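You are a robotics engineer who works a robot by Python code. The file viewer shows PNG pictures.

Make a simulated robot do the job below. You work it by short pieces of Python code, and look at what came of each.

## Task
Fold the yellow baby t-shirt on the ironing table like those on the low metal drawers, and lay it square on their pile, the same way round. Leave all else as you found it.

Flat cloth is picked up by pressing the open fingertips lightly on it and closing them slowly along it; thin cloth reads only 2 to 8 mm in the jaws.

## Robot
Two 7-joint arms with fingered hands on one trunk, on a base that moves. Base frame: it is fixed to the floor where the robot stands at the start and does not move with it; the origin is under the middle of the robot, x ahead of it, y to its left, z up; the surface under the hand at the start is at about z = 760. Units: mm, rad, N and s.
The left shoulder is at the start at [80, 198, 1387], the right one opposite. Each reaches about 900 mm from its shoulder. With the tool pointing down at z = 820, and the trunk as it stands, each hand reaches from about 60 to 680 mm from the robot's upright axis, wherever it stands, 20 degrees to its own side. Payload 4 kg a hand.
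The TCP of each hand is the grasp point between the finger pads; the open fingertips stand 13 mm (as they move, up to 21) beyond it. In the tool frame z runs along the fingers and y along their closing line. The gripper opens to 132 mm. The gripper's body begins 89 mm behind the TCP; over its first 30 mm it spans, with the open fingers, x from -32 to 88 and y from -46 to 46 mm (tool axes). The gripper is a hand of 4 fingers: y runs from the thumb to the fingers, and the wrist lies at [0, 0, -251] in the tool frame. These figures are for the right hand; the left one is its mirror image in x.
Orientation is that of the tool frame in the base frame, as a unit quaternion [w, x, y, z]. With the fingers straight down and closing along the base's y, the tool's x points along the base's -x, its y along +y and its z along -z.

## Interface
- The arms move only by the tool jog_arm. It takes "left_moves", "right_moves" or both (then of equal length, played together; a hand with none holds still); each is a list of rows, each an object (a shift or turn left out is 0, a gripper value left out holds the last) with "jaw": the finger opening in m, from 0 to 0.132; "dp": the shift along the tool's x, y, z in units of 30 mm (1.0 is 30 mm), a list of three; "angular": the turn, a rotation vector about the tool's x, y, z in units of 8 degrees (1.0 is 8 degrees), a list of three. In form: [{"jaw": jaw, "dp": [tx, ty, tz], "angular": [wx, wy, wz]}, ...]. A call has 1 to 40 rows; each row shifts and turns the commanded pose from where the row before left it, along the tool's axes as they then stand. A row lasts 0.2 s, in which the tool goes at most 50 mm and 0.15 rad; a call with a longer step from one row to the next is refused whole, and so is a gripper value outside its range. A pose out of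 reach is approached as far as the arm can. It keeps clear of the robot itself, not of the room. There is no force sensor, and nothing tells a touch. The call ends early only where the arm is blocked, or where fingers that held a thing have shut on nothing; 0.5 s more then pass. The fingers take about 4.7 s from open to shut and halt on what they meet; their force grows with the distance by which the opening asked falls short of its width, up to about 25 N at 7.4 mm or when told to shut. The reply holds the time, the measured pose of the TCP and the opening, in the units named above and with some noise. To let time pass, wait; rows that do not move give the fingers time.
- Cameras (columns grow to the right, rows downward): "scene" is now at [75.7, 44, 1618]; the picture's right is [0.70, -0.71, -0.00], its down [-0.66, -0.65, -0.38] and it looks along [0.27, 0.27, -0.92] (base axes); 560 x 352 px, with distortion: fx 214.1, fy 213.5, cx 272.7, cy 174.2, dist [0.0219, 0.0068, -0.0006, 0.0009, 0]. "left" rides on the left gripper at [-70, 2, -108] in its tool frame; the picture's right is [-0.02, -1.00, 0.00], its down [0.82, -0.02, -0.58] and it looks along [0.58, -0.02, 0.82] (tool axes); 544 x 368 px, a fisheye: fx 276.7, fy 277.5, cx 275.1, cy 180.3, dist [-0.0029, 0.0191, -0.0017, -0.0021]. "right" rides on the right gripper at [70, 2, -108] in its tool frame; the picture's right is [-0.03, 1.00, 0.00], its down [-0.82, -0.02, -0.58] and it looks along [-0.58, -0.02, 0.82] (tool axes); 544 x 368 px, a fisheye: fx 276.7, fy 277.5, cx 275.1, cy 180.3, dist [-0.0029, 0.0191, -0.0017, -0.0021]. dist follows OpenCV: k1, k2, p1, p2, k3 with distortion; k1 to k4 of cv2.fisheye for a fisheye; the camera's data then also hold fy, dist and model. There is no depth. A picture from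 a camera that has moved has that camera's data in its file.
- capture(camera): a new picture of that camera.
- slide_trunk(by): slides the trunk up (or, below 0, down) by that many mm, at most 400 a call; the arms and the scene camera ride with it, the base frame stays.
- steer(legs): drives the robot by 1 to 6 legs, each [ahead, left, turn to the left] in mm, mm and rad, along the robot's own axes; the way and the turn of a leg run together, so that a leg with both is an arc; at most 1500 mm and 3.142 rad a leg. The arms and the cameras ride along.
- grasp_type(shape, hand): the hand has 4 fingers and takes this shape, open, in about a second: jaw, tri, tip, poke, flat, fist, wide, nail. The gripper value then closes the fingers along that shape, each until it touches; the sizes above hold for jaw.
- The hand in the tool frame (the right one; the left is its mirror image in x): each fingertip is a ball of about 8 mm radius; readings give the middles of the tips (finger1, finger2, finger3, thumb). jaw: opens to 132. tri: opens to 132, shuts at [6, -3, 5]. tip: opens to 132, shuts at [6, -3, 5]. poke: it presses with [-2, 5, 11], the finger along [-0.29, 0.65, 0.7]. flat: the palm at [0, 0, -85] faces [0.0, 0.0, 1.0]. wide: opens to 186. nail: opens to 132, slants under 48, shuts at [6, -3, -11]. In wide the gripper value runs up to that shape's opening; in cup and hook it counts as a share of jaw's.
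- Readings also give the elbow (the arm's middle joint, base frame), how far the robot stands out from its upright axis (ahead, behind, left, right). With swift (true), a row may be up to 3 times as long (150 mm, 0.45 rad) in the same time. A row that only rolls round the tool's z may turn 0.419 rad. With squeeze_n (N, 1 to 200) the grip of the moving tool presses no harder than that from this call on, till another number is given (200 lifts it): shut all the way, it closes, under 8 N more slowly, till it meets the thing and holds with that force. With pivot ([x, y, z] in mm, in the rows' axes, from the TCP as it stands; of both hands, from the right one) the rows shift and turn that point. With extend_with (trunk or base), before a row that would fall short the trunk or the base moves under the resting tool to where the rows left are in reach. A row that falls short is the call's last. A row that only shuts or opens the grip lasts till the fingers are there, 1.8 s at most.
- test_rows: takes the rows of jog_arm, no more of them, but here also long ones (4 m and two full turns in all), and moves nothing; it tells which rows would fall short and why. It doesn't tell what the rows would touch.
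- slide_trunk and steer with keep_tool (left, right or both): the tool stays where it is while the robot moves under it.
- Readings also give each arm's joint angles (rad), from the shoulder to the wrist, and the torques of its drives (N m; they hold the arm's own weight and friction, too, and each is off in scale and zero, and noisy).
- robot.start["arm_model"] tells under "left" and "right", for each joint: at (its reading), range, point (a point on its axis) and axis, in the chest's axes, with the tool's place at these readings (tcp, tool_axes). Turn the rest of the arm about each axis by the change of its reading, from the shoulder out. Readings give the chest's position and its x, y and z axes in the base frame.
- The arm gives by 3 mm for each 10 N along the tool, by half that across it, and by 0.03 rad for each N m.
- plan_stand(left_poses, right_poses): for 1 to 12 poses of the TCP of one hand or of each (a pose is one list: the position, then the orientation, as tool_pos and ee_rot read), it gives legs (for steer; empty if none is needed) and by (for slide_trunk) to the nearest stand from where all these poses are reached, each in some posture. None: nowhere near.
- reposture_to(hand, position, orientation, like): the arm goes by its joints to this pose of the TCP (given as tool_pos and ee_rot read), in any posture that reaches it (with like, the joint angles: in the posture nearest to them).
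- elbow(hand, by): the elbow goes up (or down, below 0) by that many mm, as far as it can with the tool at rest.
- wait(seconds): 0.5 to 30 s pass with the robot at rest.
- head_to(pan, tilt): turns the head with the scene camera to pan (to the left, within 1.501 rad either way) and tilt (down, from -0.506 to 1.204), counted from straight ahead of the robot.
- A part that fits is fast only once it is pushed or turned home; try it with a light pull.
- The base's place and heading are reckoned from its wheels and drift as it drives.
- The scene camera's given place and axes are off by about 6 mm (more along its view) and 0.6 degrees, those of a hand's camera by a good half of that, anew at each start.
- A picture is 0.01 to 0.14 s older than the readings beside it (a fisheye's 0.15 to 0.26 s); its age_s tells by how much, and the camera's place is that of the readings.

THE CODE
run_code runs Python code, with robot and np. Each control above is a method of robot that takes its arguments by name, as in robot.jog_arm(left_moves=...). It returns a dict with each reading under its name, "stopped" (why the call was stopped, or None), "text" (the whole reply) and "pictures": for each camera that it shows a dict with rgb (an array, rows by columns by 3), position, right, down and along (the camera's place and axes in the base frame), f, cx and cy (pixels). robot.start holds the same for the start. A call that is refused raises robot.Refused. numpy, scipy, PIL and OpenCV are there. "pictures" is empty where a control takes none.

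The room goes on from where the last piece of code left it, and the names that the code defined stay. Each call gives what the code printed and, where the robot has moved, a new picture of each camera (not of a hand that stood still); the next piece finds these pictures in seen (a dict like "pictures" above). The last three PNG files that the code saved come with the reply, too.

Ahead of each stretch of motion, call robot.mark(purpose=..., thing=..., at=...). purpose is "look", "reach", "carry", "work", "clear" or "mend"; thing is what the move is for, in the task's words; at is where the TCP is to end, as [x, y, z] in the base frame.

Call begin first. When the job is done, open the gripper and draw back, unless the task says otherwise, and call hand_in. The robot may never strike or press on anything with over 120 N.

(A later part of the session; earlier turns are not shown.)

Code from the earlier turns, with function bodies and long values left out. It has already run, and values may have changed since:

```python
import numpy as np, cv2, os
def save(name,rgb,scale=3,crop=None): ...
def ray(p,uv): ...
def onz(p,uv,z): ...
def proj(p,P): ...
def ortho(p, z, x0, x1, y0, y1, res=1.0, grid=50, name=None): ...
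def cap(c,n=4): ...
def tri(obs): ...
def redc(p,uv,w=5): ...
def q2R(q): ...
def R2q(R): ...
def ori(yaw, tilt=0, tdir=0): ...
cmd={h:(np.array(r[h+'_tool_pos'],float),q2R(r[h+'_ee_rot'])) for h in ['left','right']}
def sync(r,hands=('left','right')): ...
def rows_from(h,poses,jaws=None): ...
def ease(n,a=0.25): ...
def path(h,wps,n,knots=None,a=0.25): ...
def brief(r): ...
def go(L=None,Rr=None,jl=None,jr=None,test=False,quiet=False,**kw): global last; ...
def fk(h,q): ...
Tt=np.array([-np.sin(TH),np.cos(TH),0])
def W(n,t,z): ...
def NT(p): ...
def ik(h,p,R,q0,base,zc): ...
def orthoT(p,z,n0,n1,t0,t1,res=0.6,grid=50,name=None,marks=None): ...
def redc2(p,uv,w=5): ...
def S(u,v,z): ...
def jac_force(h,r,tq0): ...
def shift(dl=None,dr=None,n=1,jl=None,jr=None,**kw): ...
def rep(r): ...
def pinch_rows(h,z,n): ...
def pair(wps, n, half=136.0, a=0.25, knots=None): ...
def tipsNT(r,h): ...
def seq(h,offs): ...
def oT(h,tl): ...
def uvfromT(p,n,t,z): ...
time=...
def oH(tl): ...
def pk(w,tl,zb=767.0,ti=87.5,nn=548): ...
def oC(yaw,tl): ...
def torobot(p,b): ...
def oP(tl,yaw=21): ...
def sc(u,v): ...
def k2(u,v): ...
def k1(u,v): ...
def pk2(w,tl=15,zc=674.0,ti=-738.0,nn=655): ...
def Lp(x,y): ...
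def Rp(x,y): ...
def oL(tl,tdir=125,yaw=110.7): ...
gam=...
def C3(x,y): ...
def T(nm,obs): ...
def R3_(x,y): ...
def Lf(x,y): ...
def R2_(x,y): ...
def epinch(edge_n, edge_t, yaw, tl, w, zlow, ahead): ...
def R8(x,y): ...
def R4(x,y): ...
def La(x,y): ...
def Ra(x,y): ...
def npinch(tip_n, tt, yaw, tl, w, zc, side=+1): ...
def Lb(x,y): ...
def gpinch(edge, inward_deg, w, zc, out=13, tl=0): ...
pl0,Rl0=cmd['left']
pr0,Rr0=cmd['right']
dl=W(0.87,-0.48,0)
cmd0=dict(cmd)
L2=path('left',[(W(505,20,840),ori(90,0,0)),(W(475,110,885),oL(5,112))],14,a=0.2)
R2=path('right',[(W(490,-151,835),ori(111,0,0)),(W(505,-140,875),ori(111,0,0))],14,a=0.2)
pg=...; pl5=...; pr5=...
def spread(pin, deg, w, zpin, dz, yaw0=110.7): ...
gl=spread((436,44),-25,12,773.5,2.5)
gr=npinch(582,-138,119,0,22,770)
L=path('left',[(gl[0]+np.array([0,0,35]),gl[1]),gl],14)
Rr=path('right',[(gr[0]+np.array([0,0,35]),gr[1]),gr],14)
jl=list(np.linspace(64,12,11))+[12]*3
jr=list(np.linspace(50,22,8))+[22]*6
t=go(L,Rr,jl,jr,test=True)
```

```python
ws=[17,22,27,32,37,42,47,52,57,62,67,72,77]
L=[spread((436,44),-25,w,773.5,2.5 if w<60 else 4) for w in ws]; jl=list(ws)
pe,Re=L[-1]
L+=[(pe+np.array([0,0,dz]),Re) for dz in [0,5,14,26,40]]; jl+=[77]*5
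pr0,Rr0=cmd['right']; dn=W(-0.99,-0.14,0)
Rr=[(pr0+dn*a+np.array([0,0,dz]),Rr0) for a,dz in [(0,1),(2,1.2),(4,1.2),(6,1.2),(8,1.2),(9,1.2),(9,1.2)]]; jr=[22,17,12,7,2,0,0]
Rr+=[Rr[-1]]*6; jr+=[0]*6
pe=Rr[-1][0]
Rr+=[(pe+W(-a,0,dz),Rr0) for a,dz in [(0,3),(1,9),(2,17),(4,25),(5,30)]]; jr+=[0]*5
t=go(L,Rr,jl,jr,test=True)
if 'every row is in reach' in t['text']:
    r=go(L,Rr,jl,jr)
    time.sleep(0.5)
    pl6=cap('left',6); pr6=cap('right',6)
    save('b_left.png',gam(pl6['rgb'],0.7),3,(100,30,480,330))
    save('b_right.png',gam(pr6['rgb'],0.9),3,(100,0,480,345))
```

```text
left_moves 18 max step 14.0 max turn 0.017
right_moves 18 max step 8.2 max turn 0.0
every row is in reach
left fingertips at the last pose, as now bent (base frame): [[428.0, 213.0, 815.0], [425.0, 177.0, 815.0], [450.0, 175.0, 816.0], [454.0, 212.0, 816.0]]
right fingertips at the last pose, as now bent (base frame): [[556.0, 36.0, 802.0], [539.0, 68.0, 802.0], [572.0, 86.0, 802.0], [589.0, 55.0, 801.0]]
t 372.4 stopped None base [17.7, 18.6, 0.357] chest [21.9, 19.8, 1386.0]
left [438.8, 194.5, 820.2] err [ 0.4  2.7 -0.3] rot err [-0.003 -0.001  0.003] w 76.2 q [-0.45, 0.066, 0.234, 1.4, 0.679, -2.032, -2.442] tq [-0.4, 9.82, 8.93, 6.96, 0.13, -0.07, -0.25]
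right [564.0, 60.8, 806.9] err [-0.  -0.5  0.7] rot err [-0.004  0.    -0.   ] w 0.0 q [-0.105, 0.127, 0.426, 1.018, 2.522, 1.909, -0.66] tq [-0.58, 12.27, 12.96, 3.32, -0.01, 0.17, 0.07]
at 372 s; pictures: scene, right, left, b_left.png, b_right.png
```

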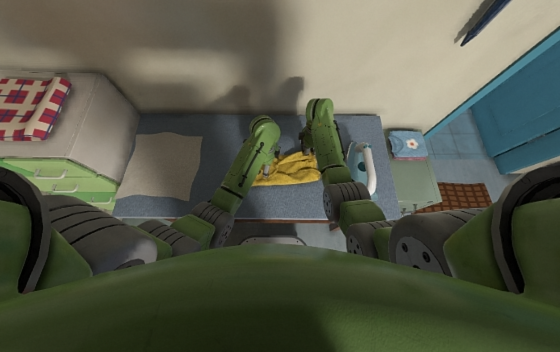

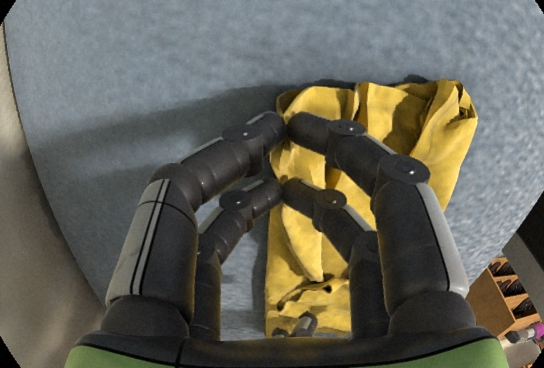

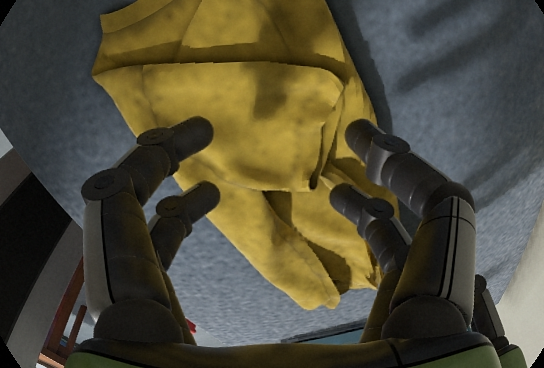

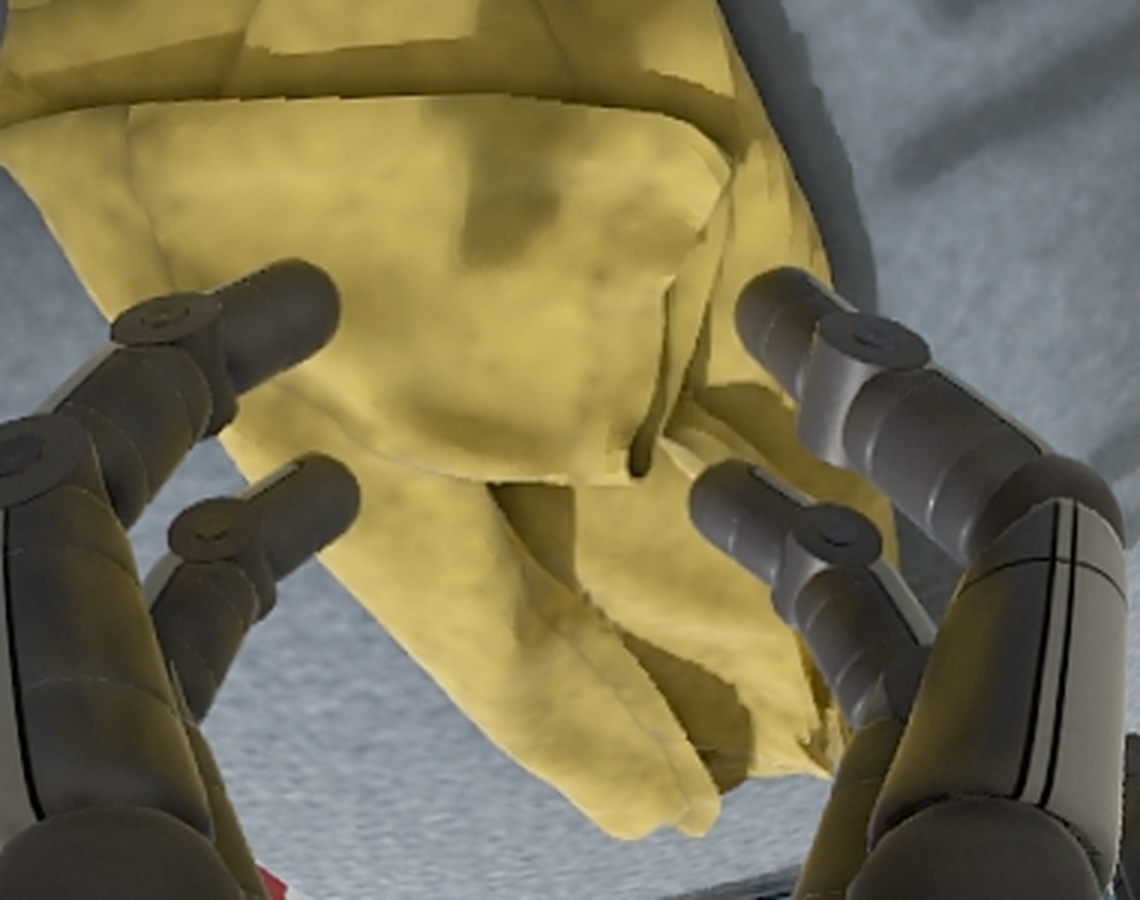

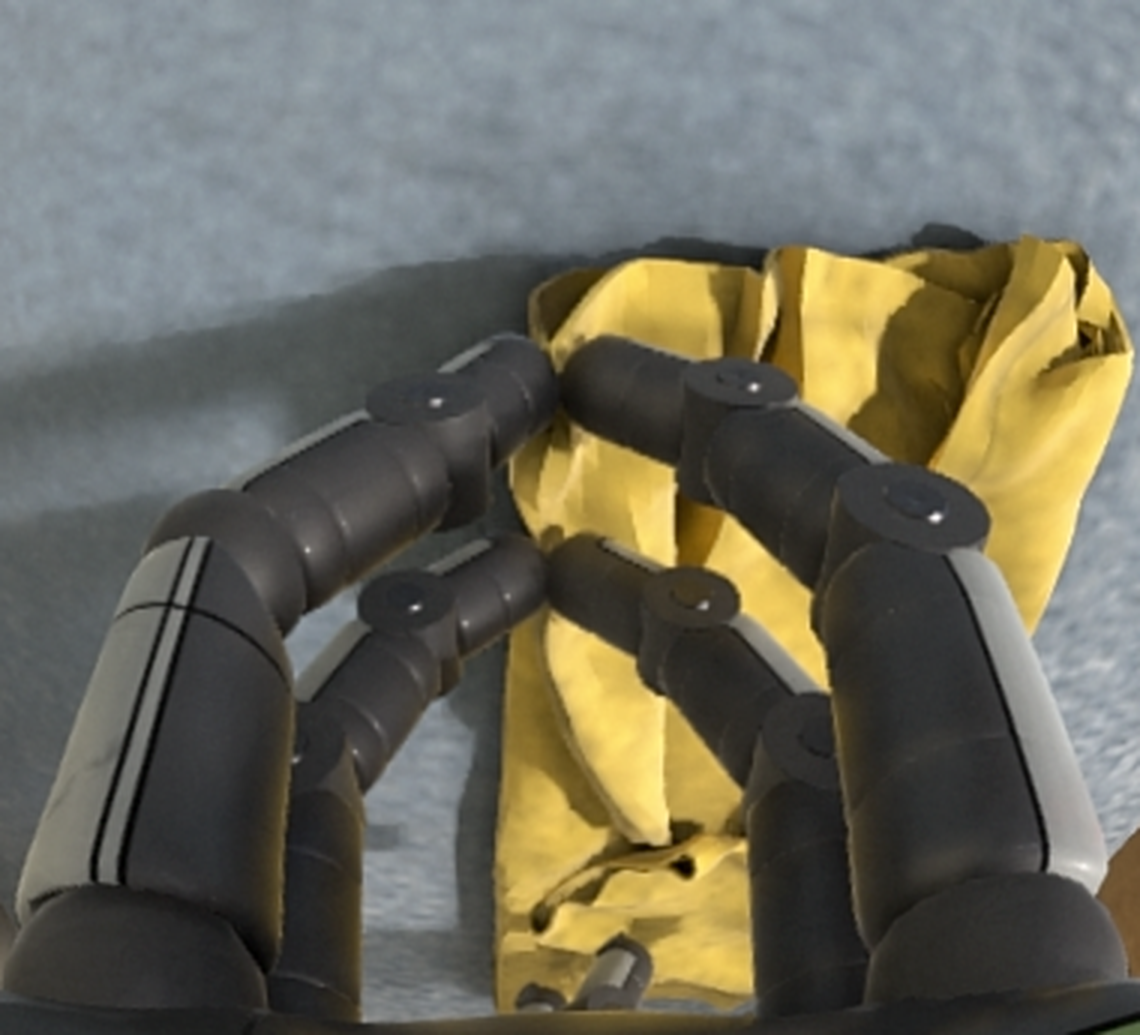

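```python
robot.mark(purpose="work",thing="yellow baby t-shirt",at=[float(x) for x in W(497,-143,785)])
Rr=path('right',[(W(543,-142,822),ori(116,0,0)),(W(515,-143,812),ori(113,0,0)),(W(497,-143,788),ori(111,0,0))],11)
r=go(None,Rr,None,[0]*11)
time.sleep(0.5)
pl6=cap('left',6); pr6=cap('right',6); ps=cap('scene',8)
save('b_left.png',gam(pl6['rgb'],0.7),4,(260,180,520,360))
save('b_right.png',gam(pr6['rgb'],0.9),3,(100,0,480,345))
```

```text
t 374.9 stopped None base [17.7, 18.6, 0.357] chest [21.7, 19.7, 1386.1]
left [438.7, 194.1, 819.6] err [ 0.3  2.3 -0.9] rot err [0.    0.002 0.003] w 76.6 q [-0.452, 0.068, 0.234, 1.396, 0.677, -2.03, -2.442] tq [-0.57, 9.56, 9.13, 7.12, 0.12, -0.03, -0.24]
right [515.9, 41.5, 788.5] err [ 0.4 -0.4  0.5] rot err [-0.002  0.001  0.006] w 0.0 q [-0.115, -0.052, 0.45, 1.171, 2.525, 1.909, -0.515] tq [-0.56, 8.34, 12.47, 3.55, -0.04, 0.13, 0.11]
at 375 s; pictures: scene, right, b_left.png, b_right.png
```

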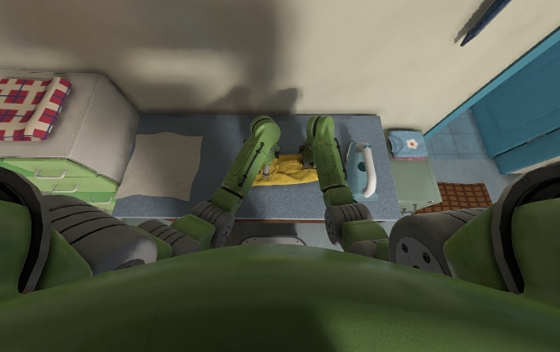

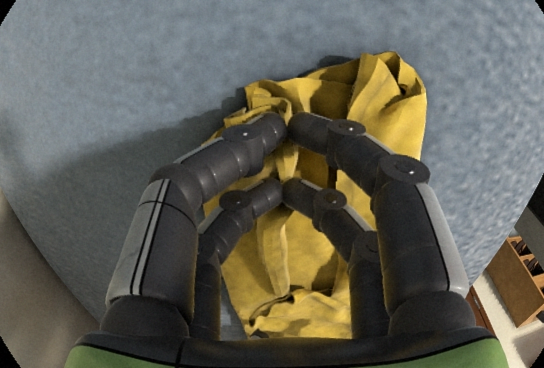

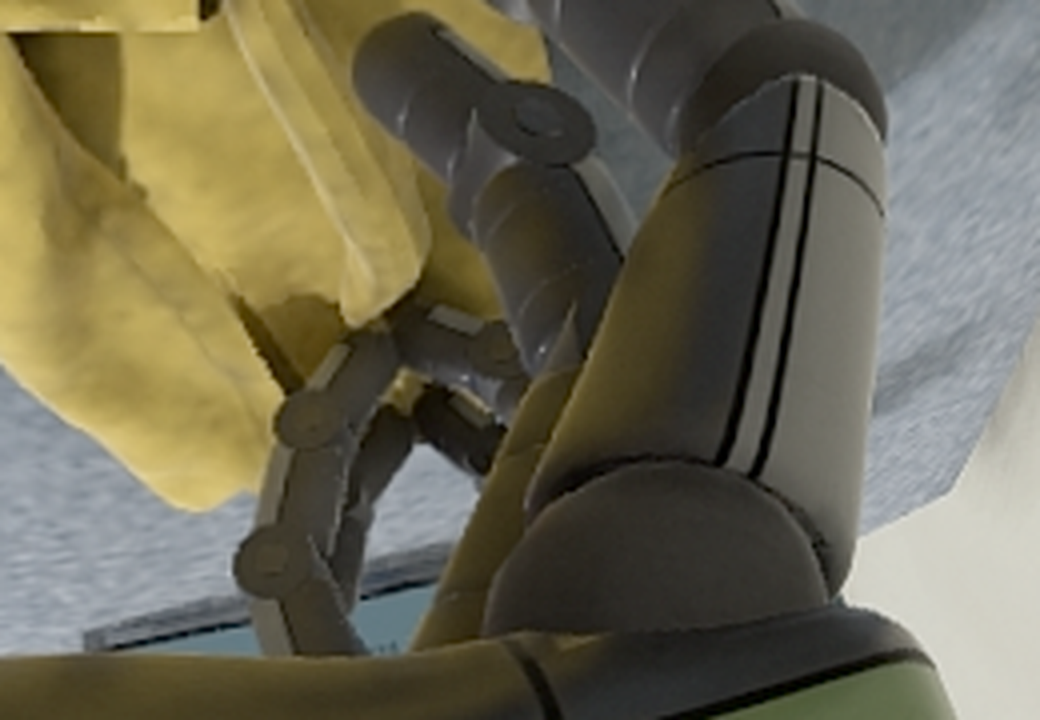

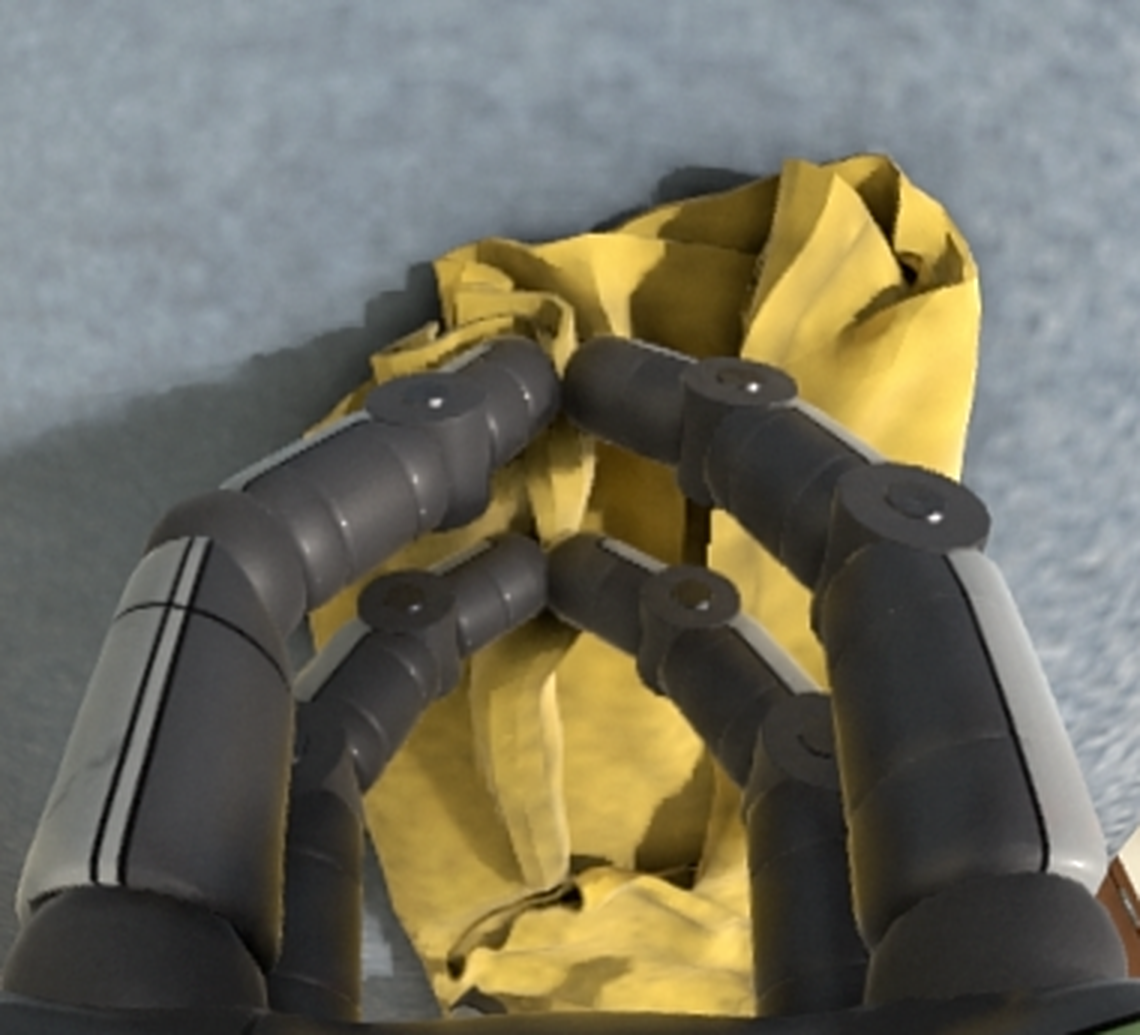

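```python
pr0,Rr0=cmd['right']
Rr=[(pr0+W(-a,0,dz),Rr0) for a,dz in [(2,-4),(5,-7),(9,-8),(14,-8),(20,-8),(26,-8),(32,-7),(36,0),(38,14)]]
jr=[0,0,13,18,22,22,22,22,22]
cmd0=dict(cmd); cmd['right']=Rr[-1]
R2=path('right',[(W(465,-142,835),ori(111,0,0)),(W(485,-130,865),ori(111,0,0))],9,a=0.3)
cmd.update(cmd0)
jr+=list(np.linspace(24,50,9))
L=path('left',[(W(478,110,875),oL(5,112))],18)
t=go(L,Rr+R2,[76]*18,jr,test=True)
if 'every row is in reach' in t['text']:
    r=go(L,Rr+R2,[76]*18,jr)
    time.sleep(0.5)
    pl5=cap('left',8); pr5=cap('right',8); ps=cap('scene',10)
    save('b_right.png',gam(pr5['rgb'],0.9),3,(100,0,480,330))
    pg=dict(pl5); pg['rgb']=gam(pl5['rgb'],0.7)
    _=orthoT(pg,768,360,590,-220,180,res=0.35,grid=20,name='b_ol.png')
    pg=dict(pr5); pg['rgb']=gam(pr5['rgb'],0.9)
    _=orthoT(pg,768,360,590,-220,180,res=0.35,grid=20,name='b_or.png')
```

```text
left_moves 18 max step 7.2 max turn 0.032
right_moves 18 max step 14.1 max turn 0.0
every row is in reach
left fingertips at the last pose, as now bent (base frame): [[359.0, 274.0, 868.0], [371.0, 241.0, 871.0], [458.0, 274.0, 871.0], [444.0, 308.0, 868.0]]
right fingertips at the last pose, as now bent (base frame): [[497.0, 29.0, 860.0], [486.0, 64.0, 859.0], [500.0, 69.0, 859.0], [511.0, 35.0, 859.0]]
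t 379.0 stopped None base [17.7, 18.6, 0.357] chest [21.5, 20.0, 1386.1]
left [408.5, 274.7, 874.5] err [ 0.2  2.8 -0.5] rot err [ 0.001 -0.002  0.005] w 77.0 q [-0.194, -0.091, 0.433, 1.52, 0.944, -2.325, -2.061] tq [-0.6, 8.32, 9.17, 6.85, 0.24, 0.03, -0.23]
right [499.4, 49.6, 865.8] err [-0.2 -0.2  0.8] rot err [-0.002  0.001  0.003] w 50.0 q [-0.152, -0.187, 0.661, 1.311, 2.339, 2.239, -0.661] tq [-1.65, 8.5, 13.12, 3.69, -0.1, 0.27, 0.03]
at 379 s; pictures: scene, right, left, b_right.png, b_ol.png, b_or.png
```

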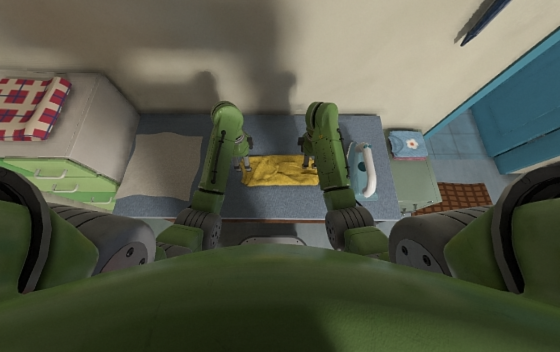

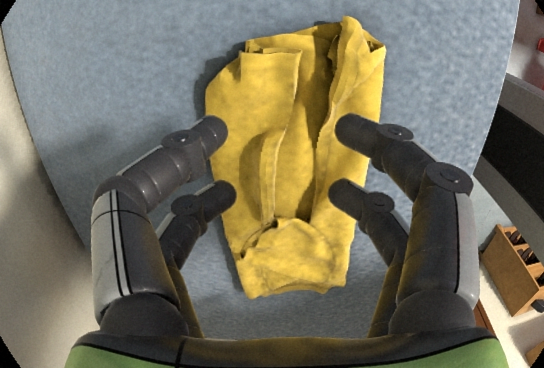

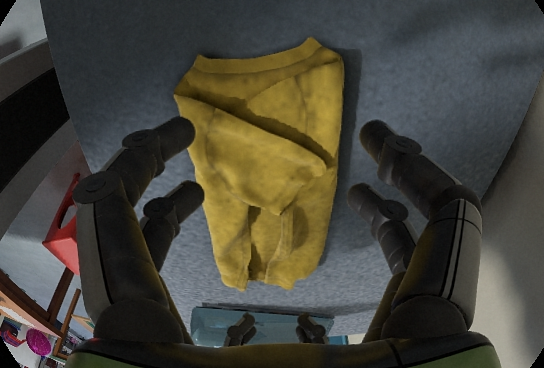

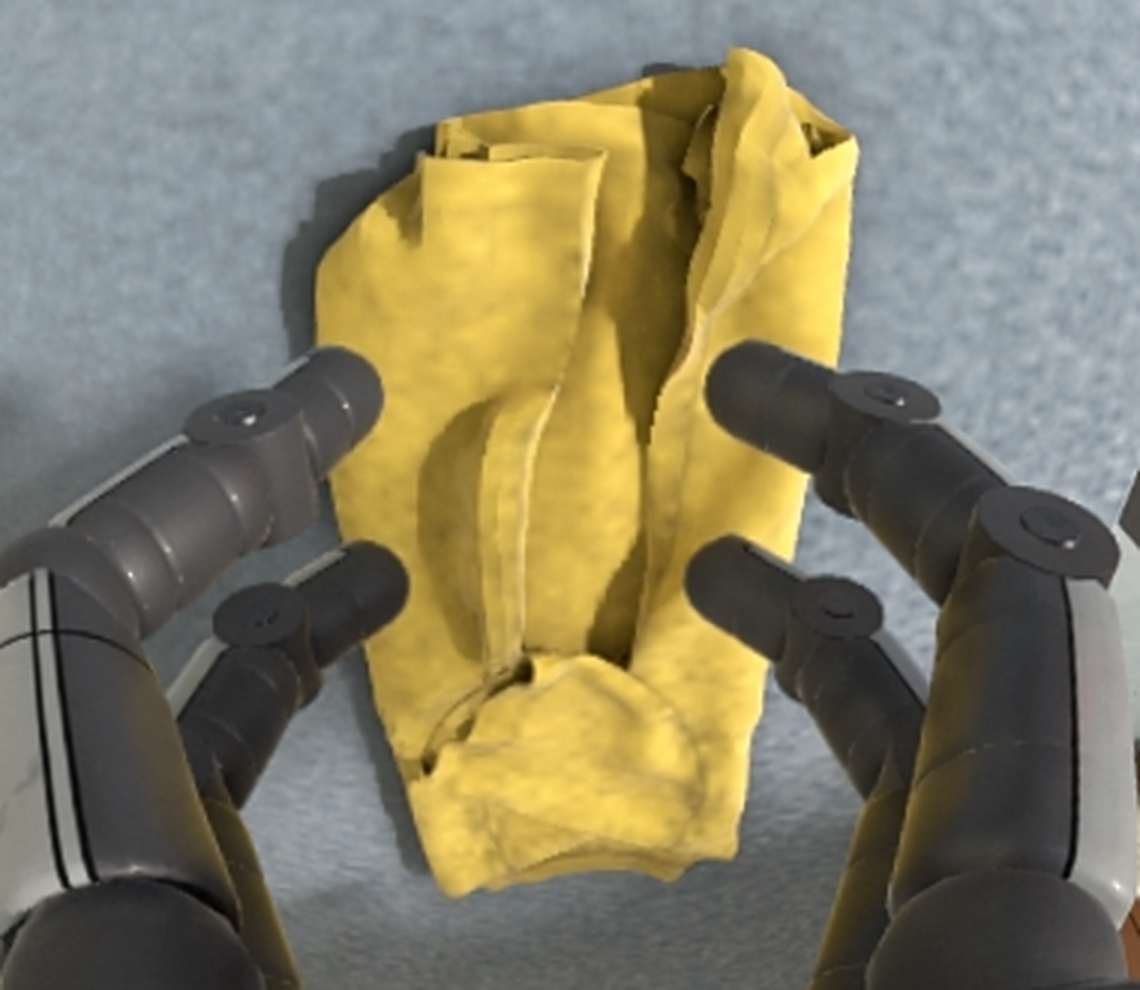

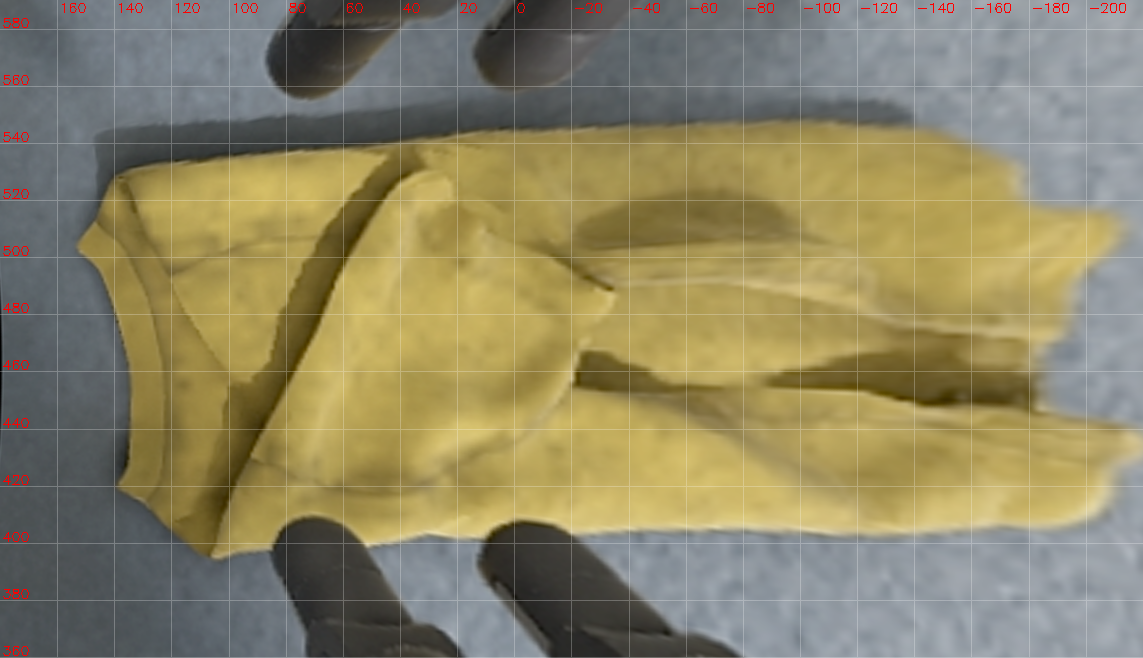

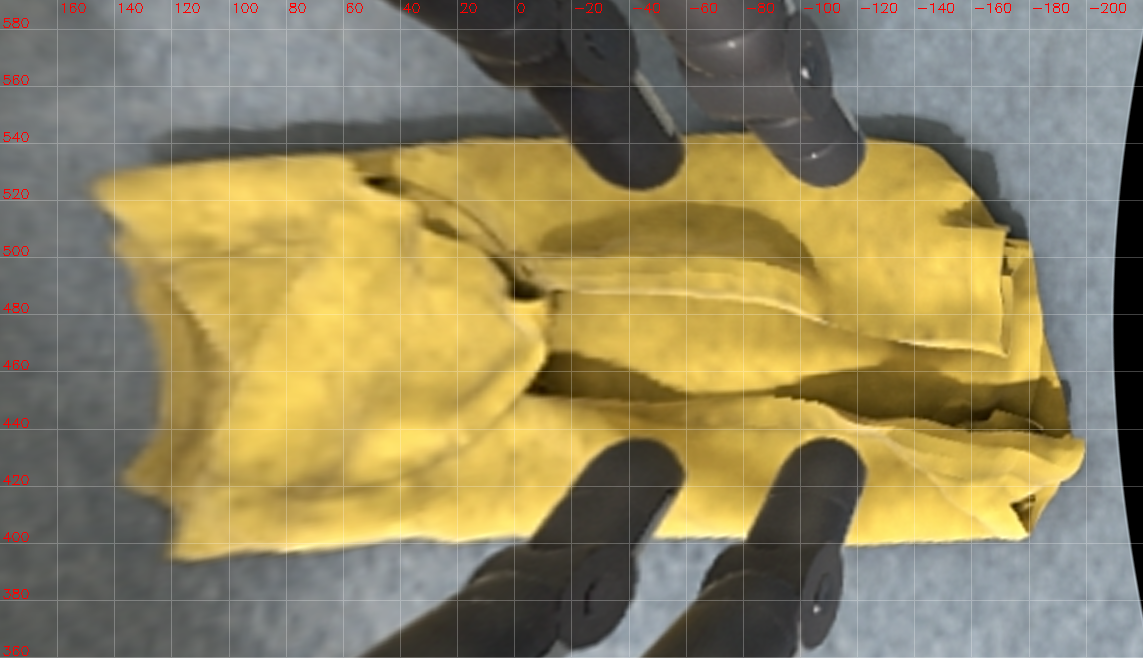

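```python
cmd0=dict(cmd)
def lean(yaw,an,at):
    # wrist leans an deg toward the wall and at deg toward +t
    m=np.hypot(an,at); return ori(yaw,m,20.7+np.degrees(np.arctan2(at,an)))
for (ln,rn,lte) in [(-20,0,25),(-25,5,30),(-30,0,20)]:
    cmd.update(cmd0)
    L=path('left',[(W(414,120,778),lean(200.7,ln,0))],14); Rr=path('right',[(W(508,135,776),lean(200.7,rn,0))],14)
    cmd['left']=L[-1]; cmd['right']=Rr[-1]
    kn=[0,1,2,3,4]
    L3=path('left',[(W(416,80,860),lean(200.7,ln,lte*.3)),(W(420,-25,900),lean(200.7,ln,lte*.7)),(W(424,-125,860),lean(200.7,ln,lte)),(W(425,-165,790),lean(200.7,ln,lte))],24,kn)
    R3=path('right',[(W(510,90,865),lean(200.7,rn,0)),(W(514,-25,910),lean(200.7,rn,-5)),(W(518,-130,865),lean(200.7,rn,-10)),(W(519,-175,790),lean(200.7,rn,-10))],24,kn)
    cmd.update(cmd0)
    print(ln,rn,lte); t=go(L+L3,Rr+R3,[30]*38,[30]*38,test=True)
```

```text
-20 0 25
left_moves 38 max step 26.7 max turn 0.145
right_moves 38 max step 29.5 max turn 0.143
every row is in reach
left fingertips at the last pose, as now bent (base frame): [[454.0, -50.0, 799.0], [485.0, -36.0, 811.0], [462.0, 45.0, 773.0], [430.0, 30.0, 761.0]]
right fingertips at the last pose, as now bent (base frame): [[575.0, -4.0, 781.0], [541.0, -16.0, 781.0], [519.0, 43.0, 792.0], [552.0, 57.0, 792.0]]
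-25 5 30
left_moves 38 max step 26.7 max turn 0.146
right_moves 38 max step 29.5 max turn 0.143
every row is in reach
left fingertips at the last pose, as now bent (base frame): [[454.0, -50.0, 801.0], [483.0, -34.0, 816.0], [464.0, 44.0, 771.0], [434.0, 28.0, 756.0]]
right fingertips at the last pose, as now bent (base frame): [[574.0, -4.0, 779.0], [541.0, -16.0, 782.0], [519.0, 43.0, 793.0], [552.0, 57.0, 790.0]]
-30 0 20
left_moves 38 max step 26.7 max turn 0.147
right_moves 38 max step 29.5 max turn 0.143
every row is in reach
left fingertips at the last pose, as now bent (base frame): [[457.0, -51.0, 792.0], [485.0, -37.0, 809.0], [462.0, 47.0, 779.0], [433.0, 32.0, 761.0]]
right fingertips at the last pose, as now bent (base frame): [[575.0, -4.0, 781.0], [541.0, -16.0, 781.0], [519.0, 43.0, 792.0], [552.0, 57.0, 792.0]]
at 379 s; pictures: scene
```

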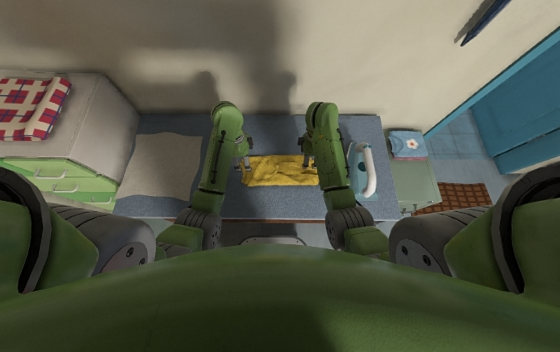

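```python
import io,contextlib
def okrows(L,Rr,jl,jr):
    with contextlib.redirect_stdout(io.StringIO()):
        t=go(L,Rr,jl,jr,test=True)
    return 'OK' if 'every row is in reach' in t['text'] else t['text'].split('\n')[0][:170]
for (ln0,ln,rn,lte) in [(-8,-15,3,15),(-12,-15,3,15),(-12,-20,3,10),(-15,-25,3,5),(-15,-30,0,0),(-15,-20,0,15)]:
    cmd.update(cmd0)
    L=path('left',[(W(414,120,778),lean(200.7,ln0,0))],14); Rr=path('right',[(W(508,135,776),lean(200.7,rn,0))],14)
    cmd['left']=L[-1]; cmd['right']=Rr[-1]
    kn=[0,1,2,3,4]
    L3=path('left',[(W(416,80,860),lean(200.7,ln0*.7+ln*.3,lte*.4)),(W(420,-25,900),lean(200.7,ln0*.3+ln*.7,lte*.8)),(W(424,-125,860),lean(200.7,ln,lte)),(W(425,-165,790),lean(200.7,ln,lte))],24,kn)
    R3=path('right',[(W(510,90,865),lean(200.7,rn,0)),(W(514,-25,910),lean(200.7,rn,-5)),(W(518,-130,865),lean(200.7,rn,-10)),(W(519,-175,790),lean(200.7,rn,-12))],24,kn)
    cmd.update(cmd0)
    print(ln0,ln,rn,lte,okrows(L+L3,Rr+R3,[30]*38,[30]*38))
# shoulder corners from both hand cameras
pgl=gam(pl5['rgb'],0.7); save('b_left.png',pgl,5,(160,20,360,160))
save('b_right.png',gam(pr5['rgb'],1.0),8,(230,230,370,310))
```

```text
-8 -15 3 15 OK
-12 -15 3 15 OK
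-12 -20 3 10 OK
-15 -25 3 5 left hand would fall short: row 30, 32, 34 (row 30: the arm would meet the other arm; short by 13.0 mm and 0.0 rad; the last pose is in reach with the trunk moved by -400
-15 -30 0 0 left hand would fall short: row 28, 31, 33 (row 28: the arm would meet the other arm; short by 19.0 mm and 0.017 rad; the last pose is in reach with the trunk moved by -4
-15 -20 0 15 OK
at 379 s; pictures: scene, b_left.png, b_right.png
```

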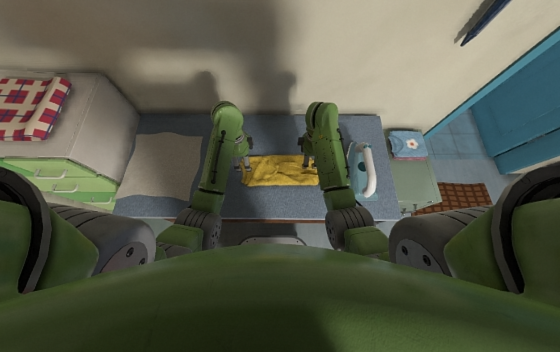

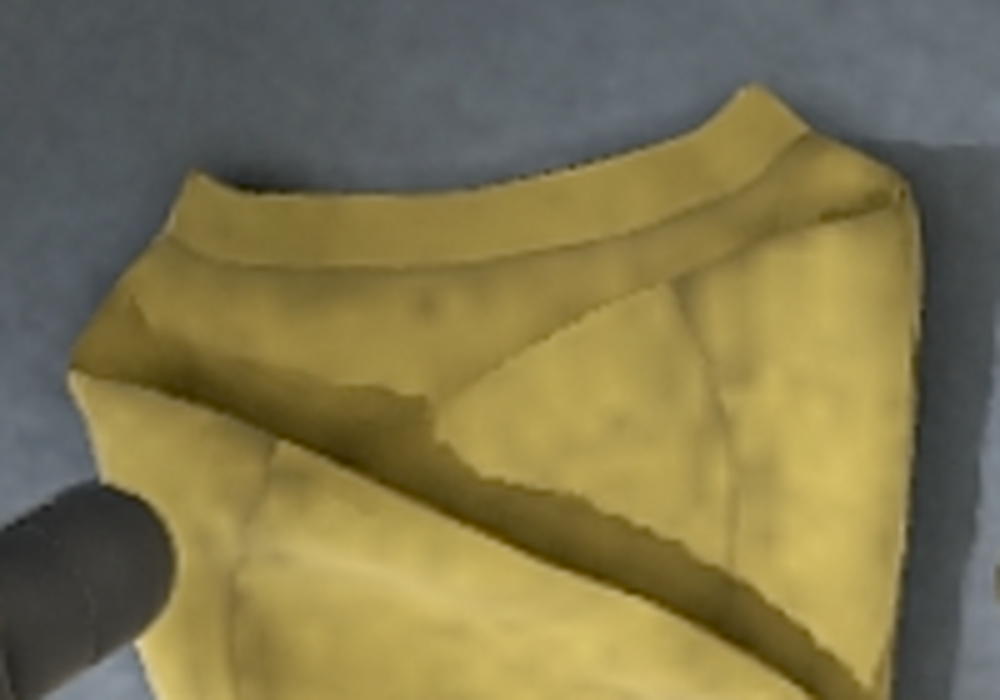

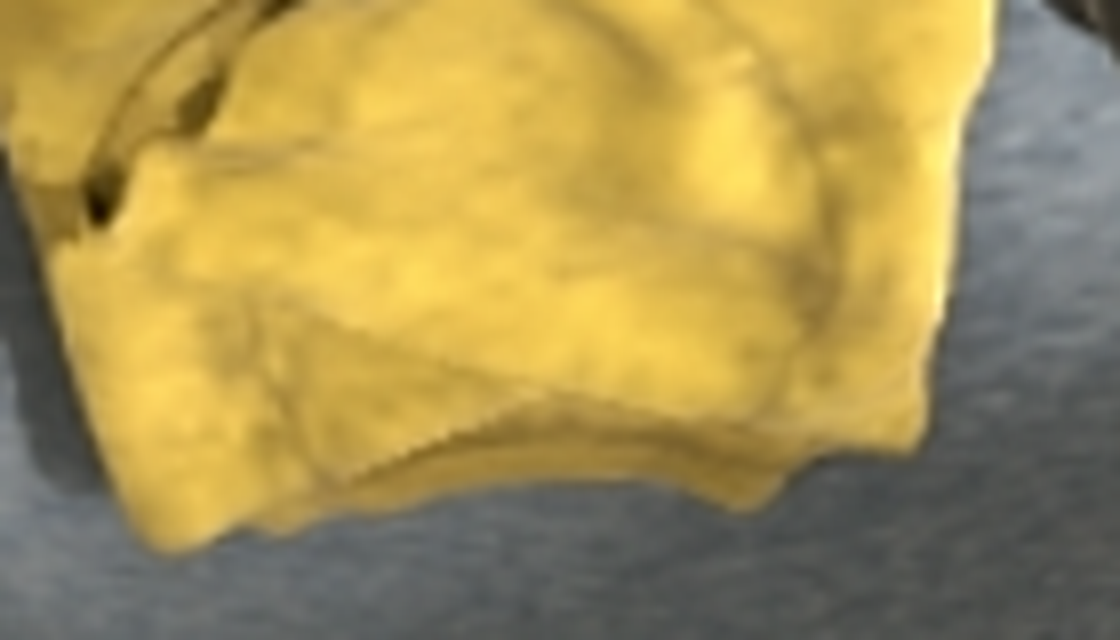

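```python
def tpinch(inner,outdeg,w,zc,an):
    # closing along about t. inner=(n,t): middle between the inner pair; outdeg: outward normal, from +t toward -n; an: lean toward the wall; zc: height of the LOWER pair
    yaw=200.7+outdeg
    R=ori(yaw,an,yaw-180); y=R.apply([0,1,0]); z=R.apply([0,0,1])
    if y@Tt<0: y=-y
    c=W(inner[0],inner[1],zc+18*abs(np.sin(np.radians(an))))
    return c+y*(w/2+8)-z*5,R,y
cmd.update(cmd0)
pL,RL,yL=tpinch((428,99),19,32,769.5,-5)
pR,RR,yR=tpinch((503,116),0,30,769.5,4)
print(NT(pL),pL[2],NT(pR),pR[2])
robot.mark(purpose="reach",thing="yellow baby t-shirt",at=[float(x) for x in pR])
up=np.array([0,0,1.0])
kn=[0,1,1.25]
L=path('left',[(pL+up*45,RL),(pL+up*16,RL)],22,kn); Rr=path('right',[(pR+up*45,RR),(pR+up*16,RR)],22,kn)
jl=list(np.linspace(76,32,14))+[32]*8; jr=list(np.linspace(50,30,7))+[30]*15
print(okrows(L,Rr,jl,jr))
cmd['left']=L[-1]; cmd['right']=Rr[-1]; Ld=path('left',[(pL,RL)],4); Rd=path('right',[(pR,RR)],4); cmd.update(cmd0)
t=go(L+Ld,Rr+Rd,jl+[32]*4,jr+[30]*4,test=True)
```

```text
[419.77432742 121.55057014] 776.0497768599166 [503.34878237 139.        ] 775.7434367786934
right hand would fall short: row 13, 14, 15, 16 (row 13: the arm would meet the other arm; short by 12.0 mm and 0.105 rad; the last pose is in reach with the trunk moved 
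left_moves 26 max step 7.1 max turn 0.139
right_moves 26 max step 29.5 max turn 0.114
right hand would fall short: row 13, 14, 15, 16 (row 13: the arm would meet the other arm; short by 12.0 mm and 0.105 rad; no clear posture reaches the last pose from here; it does with the base 0.0 mm ahead and 100.0 to the left; with extend_with the robot looks for a place from which the rows are in reach)
left fingertips at the last pose, as now bent (base frame): [[365.0, 218.0, 769.0], [393.0, 241.0, 772.0], [334.0, 312.0, 772.0], [306.0, 288.0, 769.0]]
right fingertips at the last pose, as now bent (base frame): [[449.0, 283.0, 770.0], [415.0, 271.0, 772.0], [393.0, 331.0, 772.0], [426.0, 345.0, 770.0]]
at 379 s; pictures: scene
```

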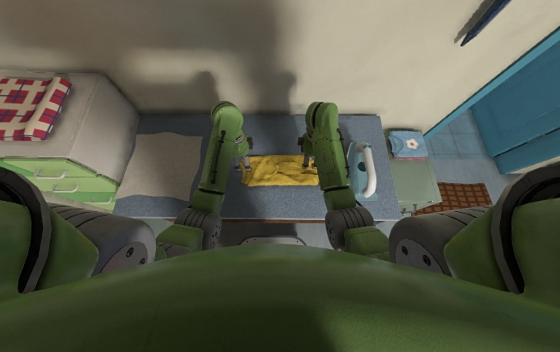

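```python
def mk(lo,la,ra,ln=426,rn=505):
    cmd.update(cmd0)
    pL,RL,yL=tpinch((ln,97),lo,33,769.5,la); pR,RR,yR=tpinch((rn,116),0,30,769.5,ra)
    L=path('left',[(pL+up*45,RL),(pL+up*16,RL)],22,[0,0.8,1.25]); Rr=path('right',[(pR+up*45,RR),(pR+up*16,RR)],22,[0,1,1.25])
    cmd['left']=L[-1]; cmd['right']=Rr[-1]; Ld=path('left',[(pL,RL)],4); Rd=path('right',[(pR,RR)],4); cmd.update(cmd0)
    return pL,RL,yL,pR,RR,yR,L,Rr,Ld,Rd
for prm in [(12,-7,4),(12,-9,4),(12,-9,7),(12,-12,7),(0,-7,4),(19,-12,7)]:
    pL,RL,yL,pR,RR,yR,L,Rr,Ld,Rd=mk(*prm)
    print(prm,okrows(L+Ld,Rr+Rd,jl+[32]*4,jr+[30]*4))
```

```text
(12, -7, 4) left hand would fall short: row 13, 14 (row 13: the arm would meet the other arm; short by 3.0 mm and 0.105 rad; another posture of the arm reaches the last pose; with ex
(12, -9, 4) OK
(12, -9, 7) OK
(12, -12, 7) OK
(0, -7, 4) OK
(19, -12, 7) OK
at 379 s; pictures: scene
```

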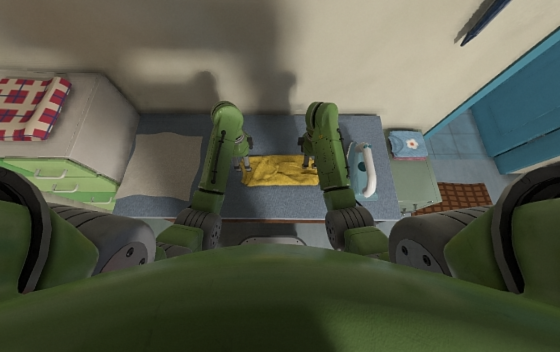

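```python
pL,RL,yL,pR,RR,yR,L,Rr,Ld,Rd=mk(12,-9,5)
print(okrows(L,Rr,jl,jr))
if okrows(L,Rr,jl,jr)=='OK':
    r=go(L,Rr,jl,jr)
    time.sleep(0.5)
    pl6=cap('left',6); pr6=cap('right',6)
    def tipsplan(p,R,w,h): 
        return [tuple(NT(p+R.apply([sx*18,sy*(w/2+8),5]))) for sx in (-1,1) for sy in (-1,1)]
    mk_=tipsplan(pL,RL,33,'left')+tipsplan(pR,RR,30,'right')
    print(np.round(mk_))
    pg=dict(pl6); pg['rgb']=gam(pl6['rgb'],0.65)
    _=orthoT(pg,767,370,560,40,200,res=0.22,grid=20,name='b_ol.png',marks=mk_)
    pg=dict(pr6); pg['rgb']=gam(pr6['rgb'],0.8)
    _=orthoT(pg,767,370,560,40,200,res=0.22,grid=20,name='b_or.png',marks=mk_)
```

```text
OK
Traceback (most recent call last):
  File "code136", line 4, in <module>
    r=go(L,Rr,jl,jr)
  File "code6", line 48, in go
    r=robot.jog_arm(**a,**kw); last=r
Refused: row 6 steps farther than a row can; nothing moved
at 379 s; pictures: scene
```

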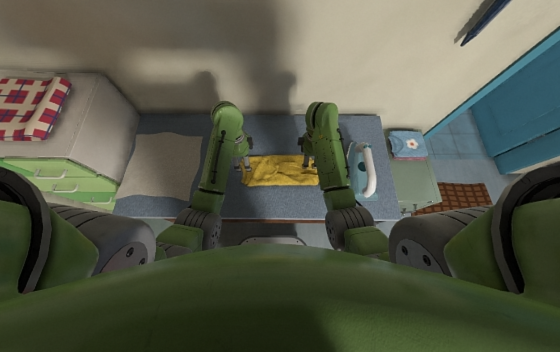

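```python
cmd.update(cmd0)
L=path('left',[(pL+up*45,RL),(pL+up*16,RL)],25,[0,0.82,1.25]); Rr=path('right',[(pR+up*45,RR),(pR+up*16,RR)],25,[0,1,1.25])
jl=list(np.linspace(76,33,14))+[33]*11; jr=list(np.linspace(50,30,7))+[30]*18
t=go(L,Rr,jl,jr,test=True)
def tipsplan(p,R,w): 
    return [tuple(NT(p+R.apply([sx*18,sy*(w/2+8),5]))) for sx in (-1,1) for sy in (-1,1)]
if 'every row is in reach' in t['text']:
    r=go(L,Rr,jl,jr)
    time.sleep(0.5)
    pl6=cap('left',6); pr6=cap('right',6)
    mk_=tipsplan(pL,RL,33)+tipsplan(pR,RR,30)
    print(np.round(mk_))
    pg=dict(pl6); pg['rgb']=gam(pl6['rgb'],0.65)
    _=orthoT(pg,767,370,560,40,200,res=0.22,grid=20,name='b_ol.png',marks=mk_)
    pg=dict(pr6); pg['rgb']=gam(pr6['rgb'],0.8)
    _=orthoT(pg,767,370,560,40,200,res=0.22,grid=20,name='b_or.png',marks=mk_)
```

```text
left_moves 25 max step 7.6 max turn 0.139
right_moves 25 max step 25.7 max turn 0.101
every row is in reach
left fingertips at the last pose, as now bent (base frame): [[361.0, 216.0, 785.0], [391.0, 235.0, 791.0], [341.0, 312.0, 791.0], [310.0, 292.0, 785.0]]
right fingertips at the last pose, as now bent (base frame): [[451.0, 283.0, 786.0], [417.0, 272.0, 789.0], [394.0, 331.0, 789.0], [427.0, 345.0, 785.0]]
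t 385.3 stopped None base [17.7, 18.6, 0.357] chest [21.1, 21.3, 1387.2]
left [349.8, 264.5, 795.0] err [-0.5  3.   1.7] rot err [-0.001  0.001 -0.041] w 32.2 q [-0.319, -0.3, 0.283, 1.66, 0.496, -1.819, -0.51] tq [-0.56, 4.08, 7.24, 7.29, 0.07, 0.0, -0.25]
right [423.1, 308.7, 791.5] err [-0.6  0.  -0.5] rot err [-0.006 -0.003  0.001] w 30.3 q [-0.663, 0.661, 0.257, 0.302, 2.74, 1.538, -1.379] tq [-0.96, 17.46, 14.34, 2.78, -0.02, 0.25, 0.03]
[[398. 141.]
 [409.  93.]
 [433. 149.]
 [443. 101.]
 [487. 162.]
 [487. 116.]
 [523. 162.]
 [523. 116.]]
at 385 s; pictures: scene, right, left, b_ol.png, b_or.png
```

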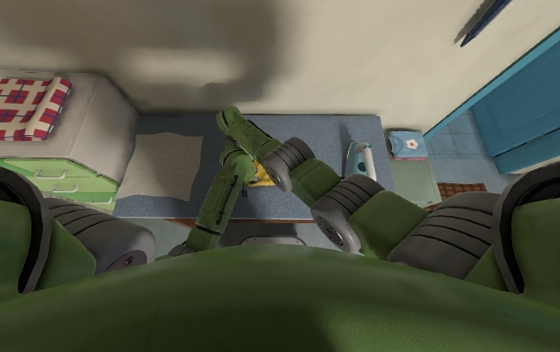

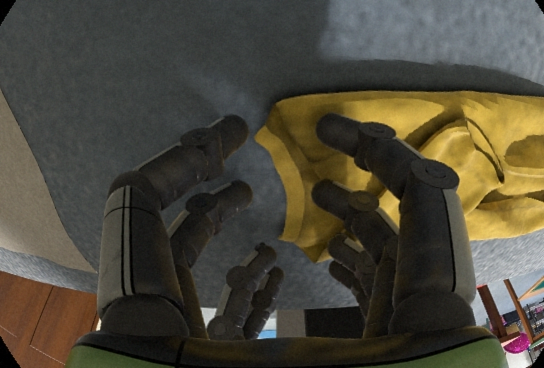

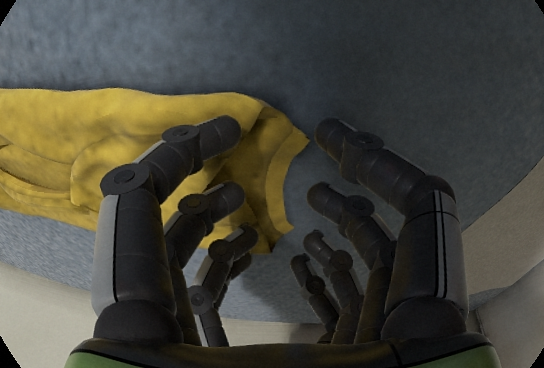

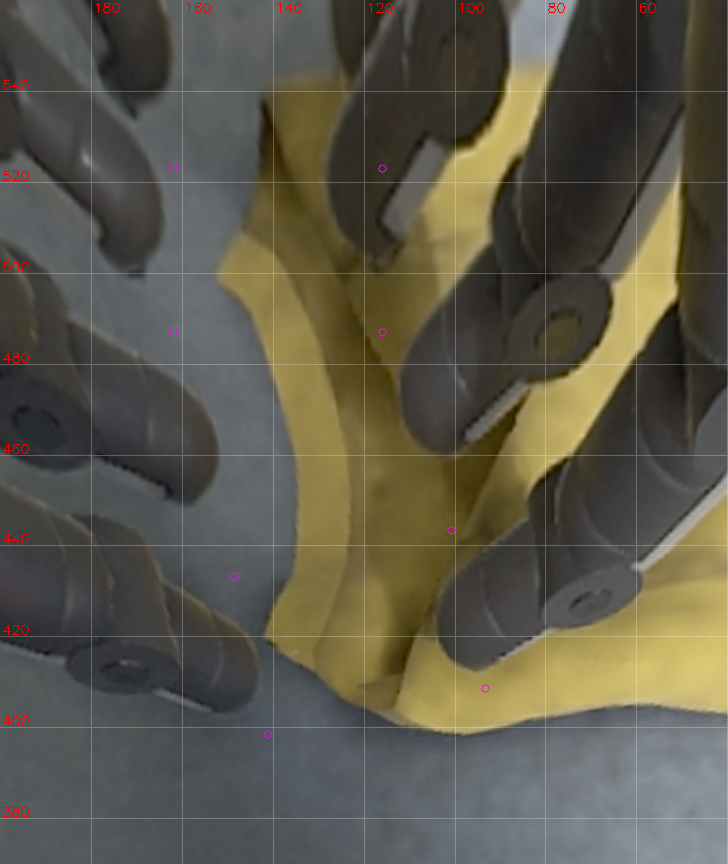

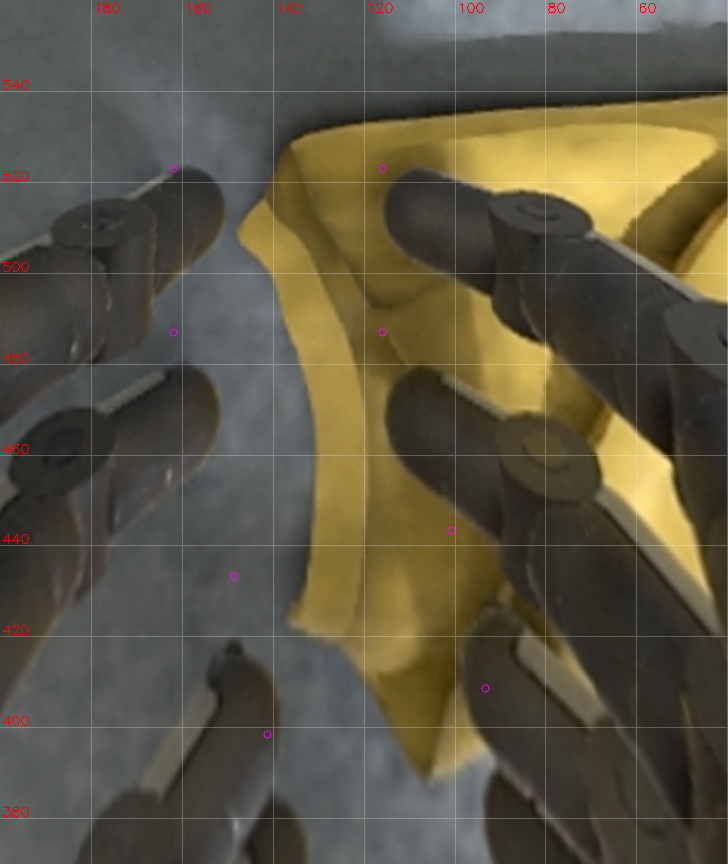

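```python
done=False
for (ln,lo,la,ra) in [(430,8,-10,5),(429,6,-11,6),(428,4,-12,6)]:
    pL,RL,yL=tpinch((ln,95),lo,34,769.5,la); pR,RR,yR=tpinch((504,114),0,31,769.5,ra)
    Ld=path('left',[(pL,RL)],5); Rd=path('right',[(pR,RR)],5)
    s=okrows(Ld,Rd,[34]*5,[31]*5); print(s)
    if s=='OK': done=True; break
if done:
    r=go(Ld,Rd,[34]*5,[31]*5)
    print(tipsNT(r,'left').round(1)); print(tipsNT(r,'right').round(1))
    time.sleep(0.4)
    pl6=cap('left',6); pr6=cap('right',6)
    save('b_left.png',gam(pl6['rgb'],0.65),3,(100,30,480,330))
    save('b_right.png',gam(pr6['rgb'],0.8),3,(100,30,480,330))
```

```text
OK
t 386.8 stopped None base [17.7, 18.6, 0.357] chest [20.3, 20.7, 1387.4]
left [355.4, 264.6, 780.5] err [-0.5  2.2  3. ] rot err [-0.003  0.003 -0.039] w 32.9 q [-0.314, -0.276, 0.25, 1.623, 0.463, -1.731, -0.618] tq [-0.3, 3.33, 6.13, 6.46, 0.21, -0.05, -0.28]
right [422.8, 306.8, 778.0] err [-0.5 -0.1  2. ] rot err [-0.007 -0.005  0.001] w 31.4 q [-0.663, 0.75, 0.124, 0.284, 2.768, 1.459, -1.349] tq [-0.89, 16.63, 12.72, 2.61, 0.07, 0.1, 0.05]
[[411.7  96.6 772.8]
 [447.1  98.7 778.4]
 [442.2 148.4 778.4]
 [406.2 144.7 772.5]]
[[521.1 114.3 771.8]
 [485.7 114.3 774.9]
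 [484.8 161.1 774.1]
 [521.2 161.7 771.3]]
at 387 s; pictures: scene, right, left, b_left.png, b_right.png
```

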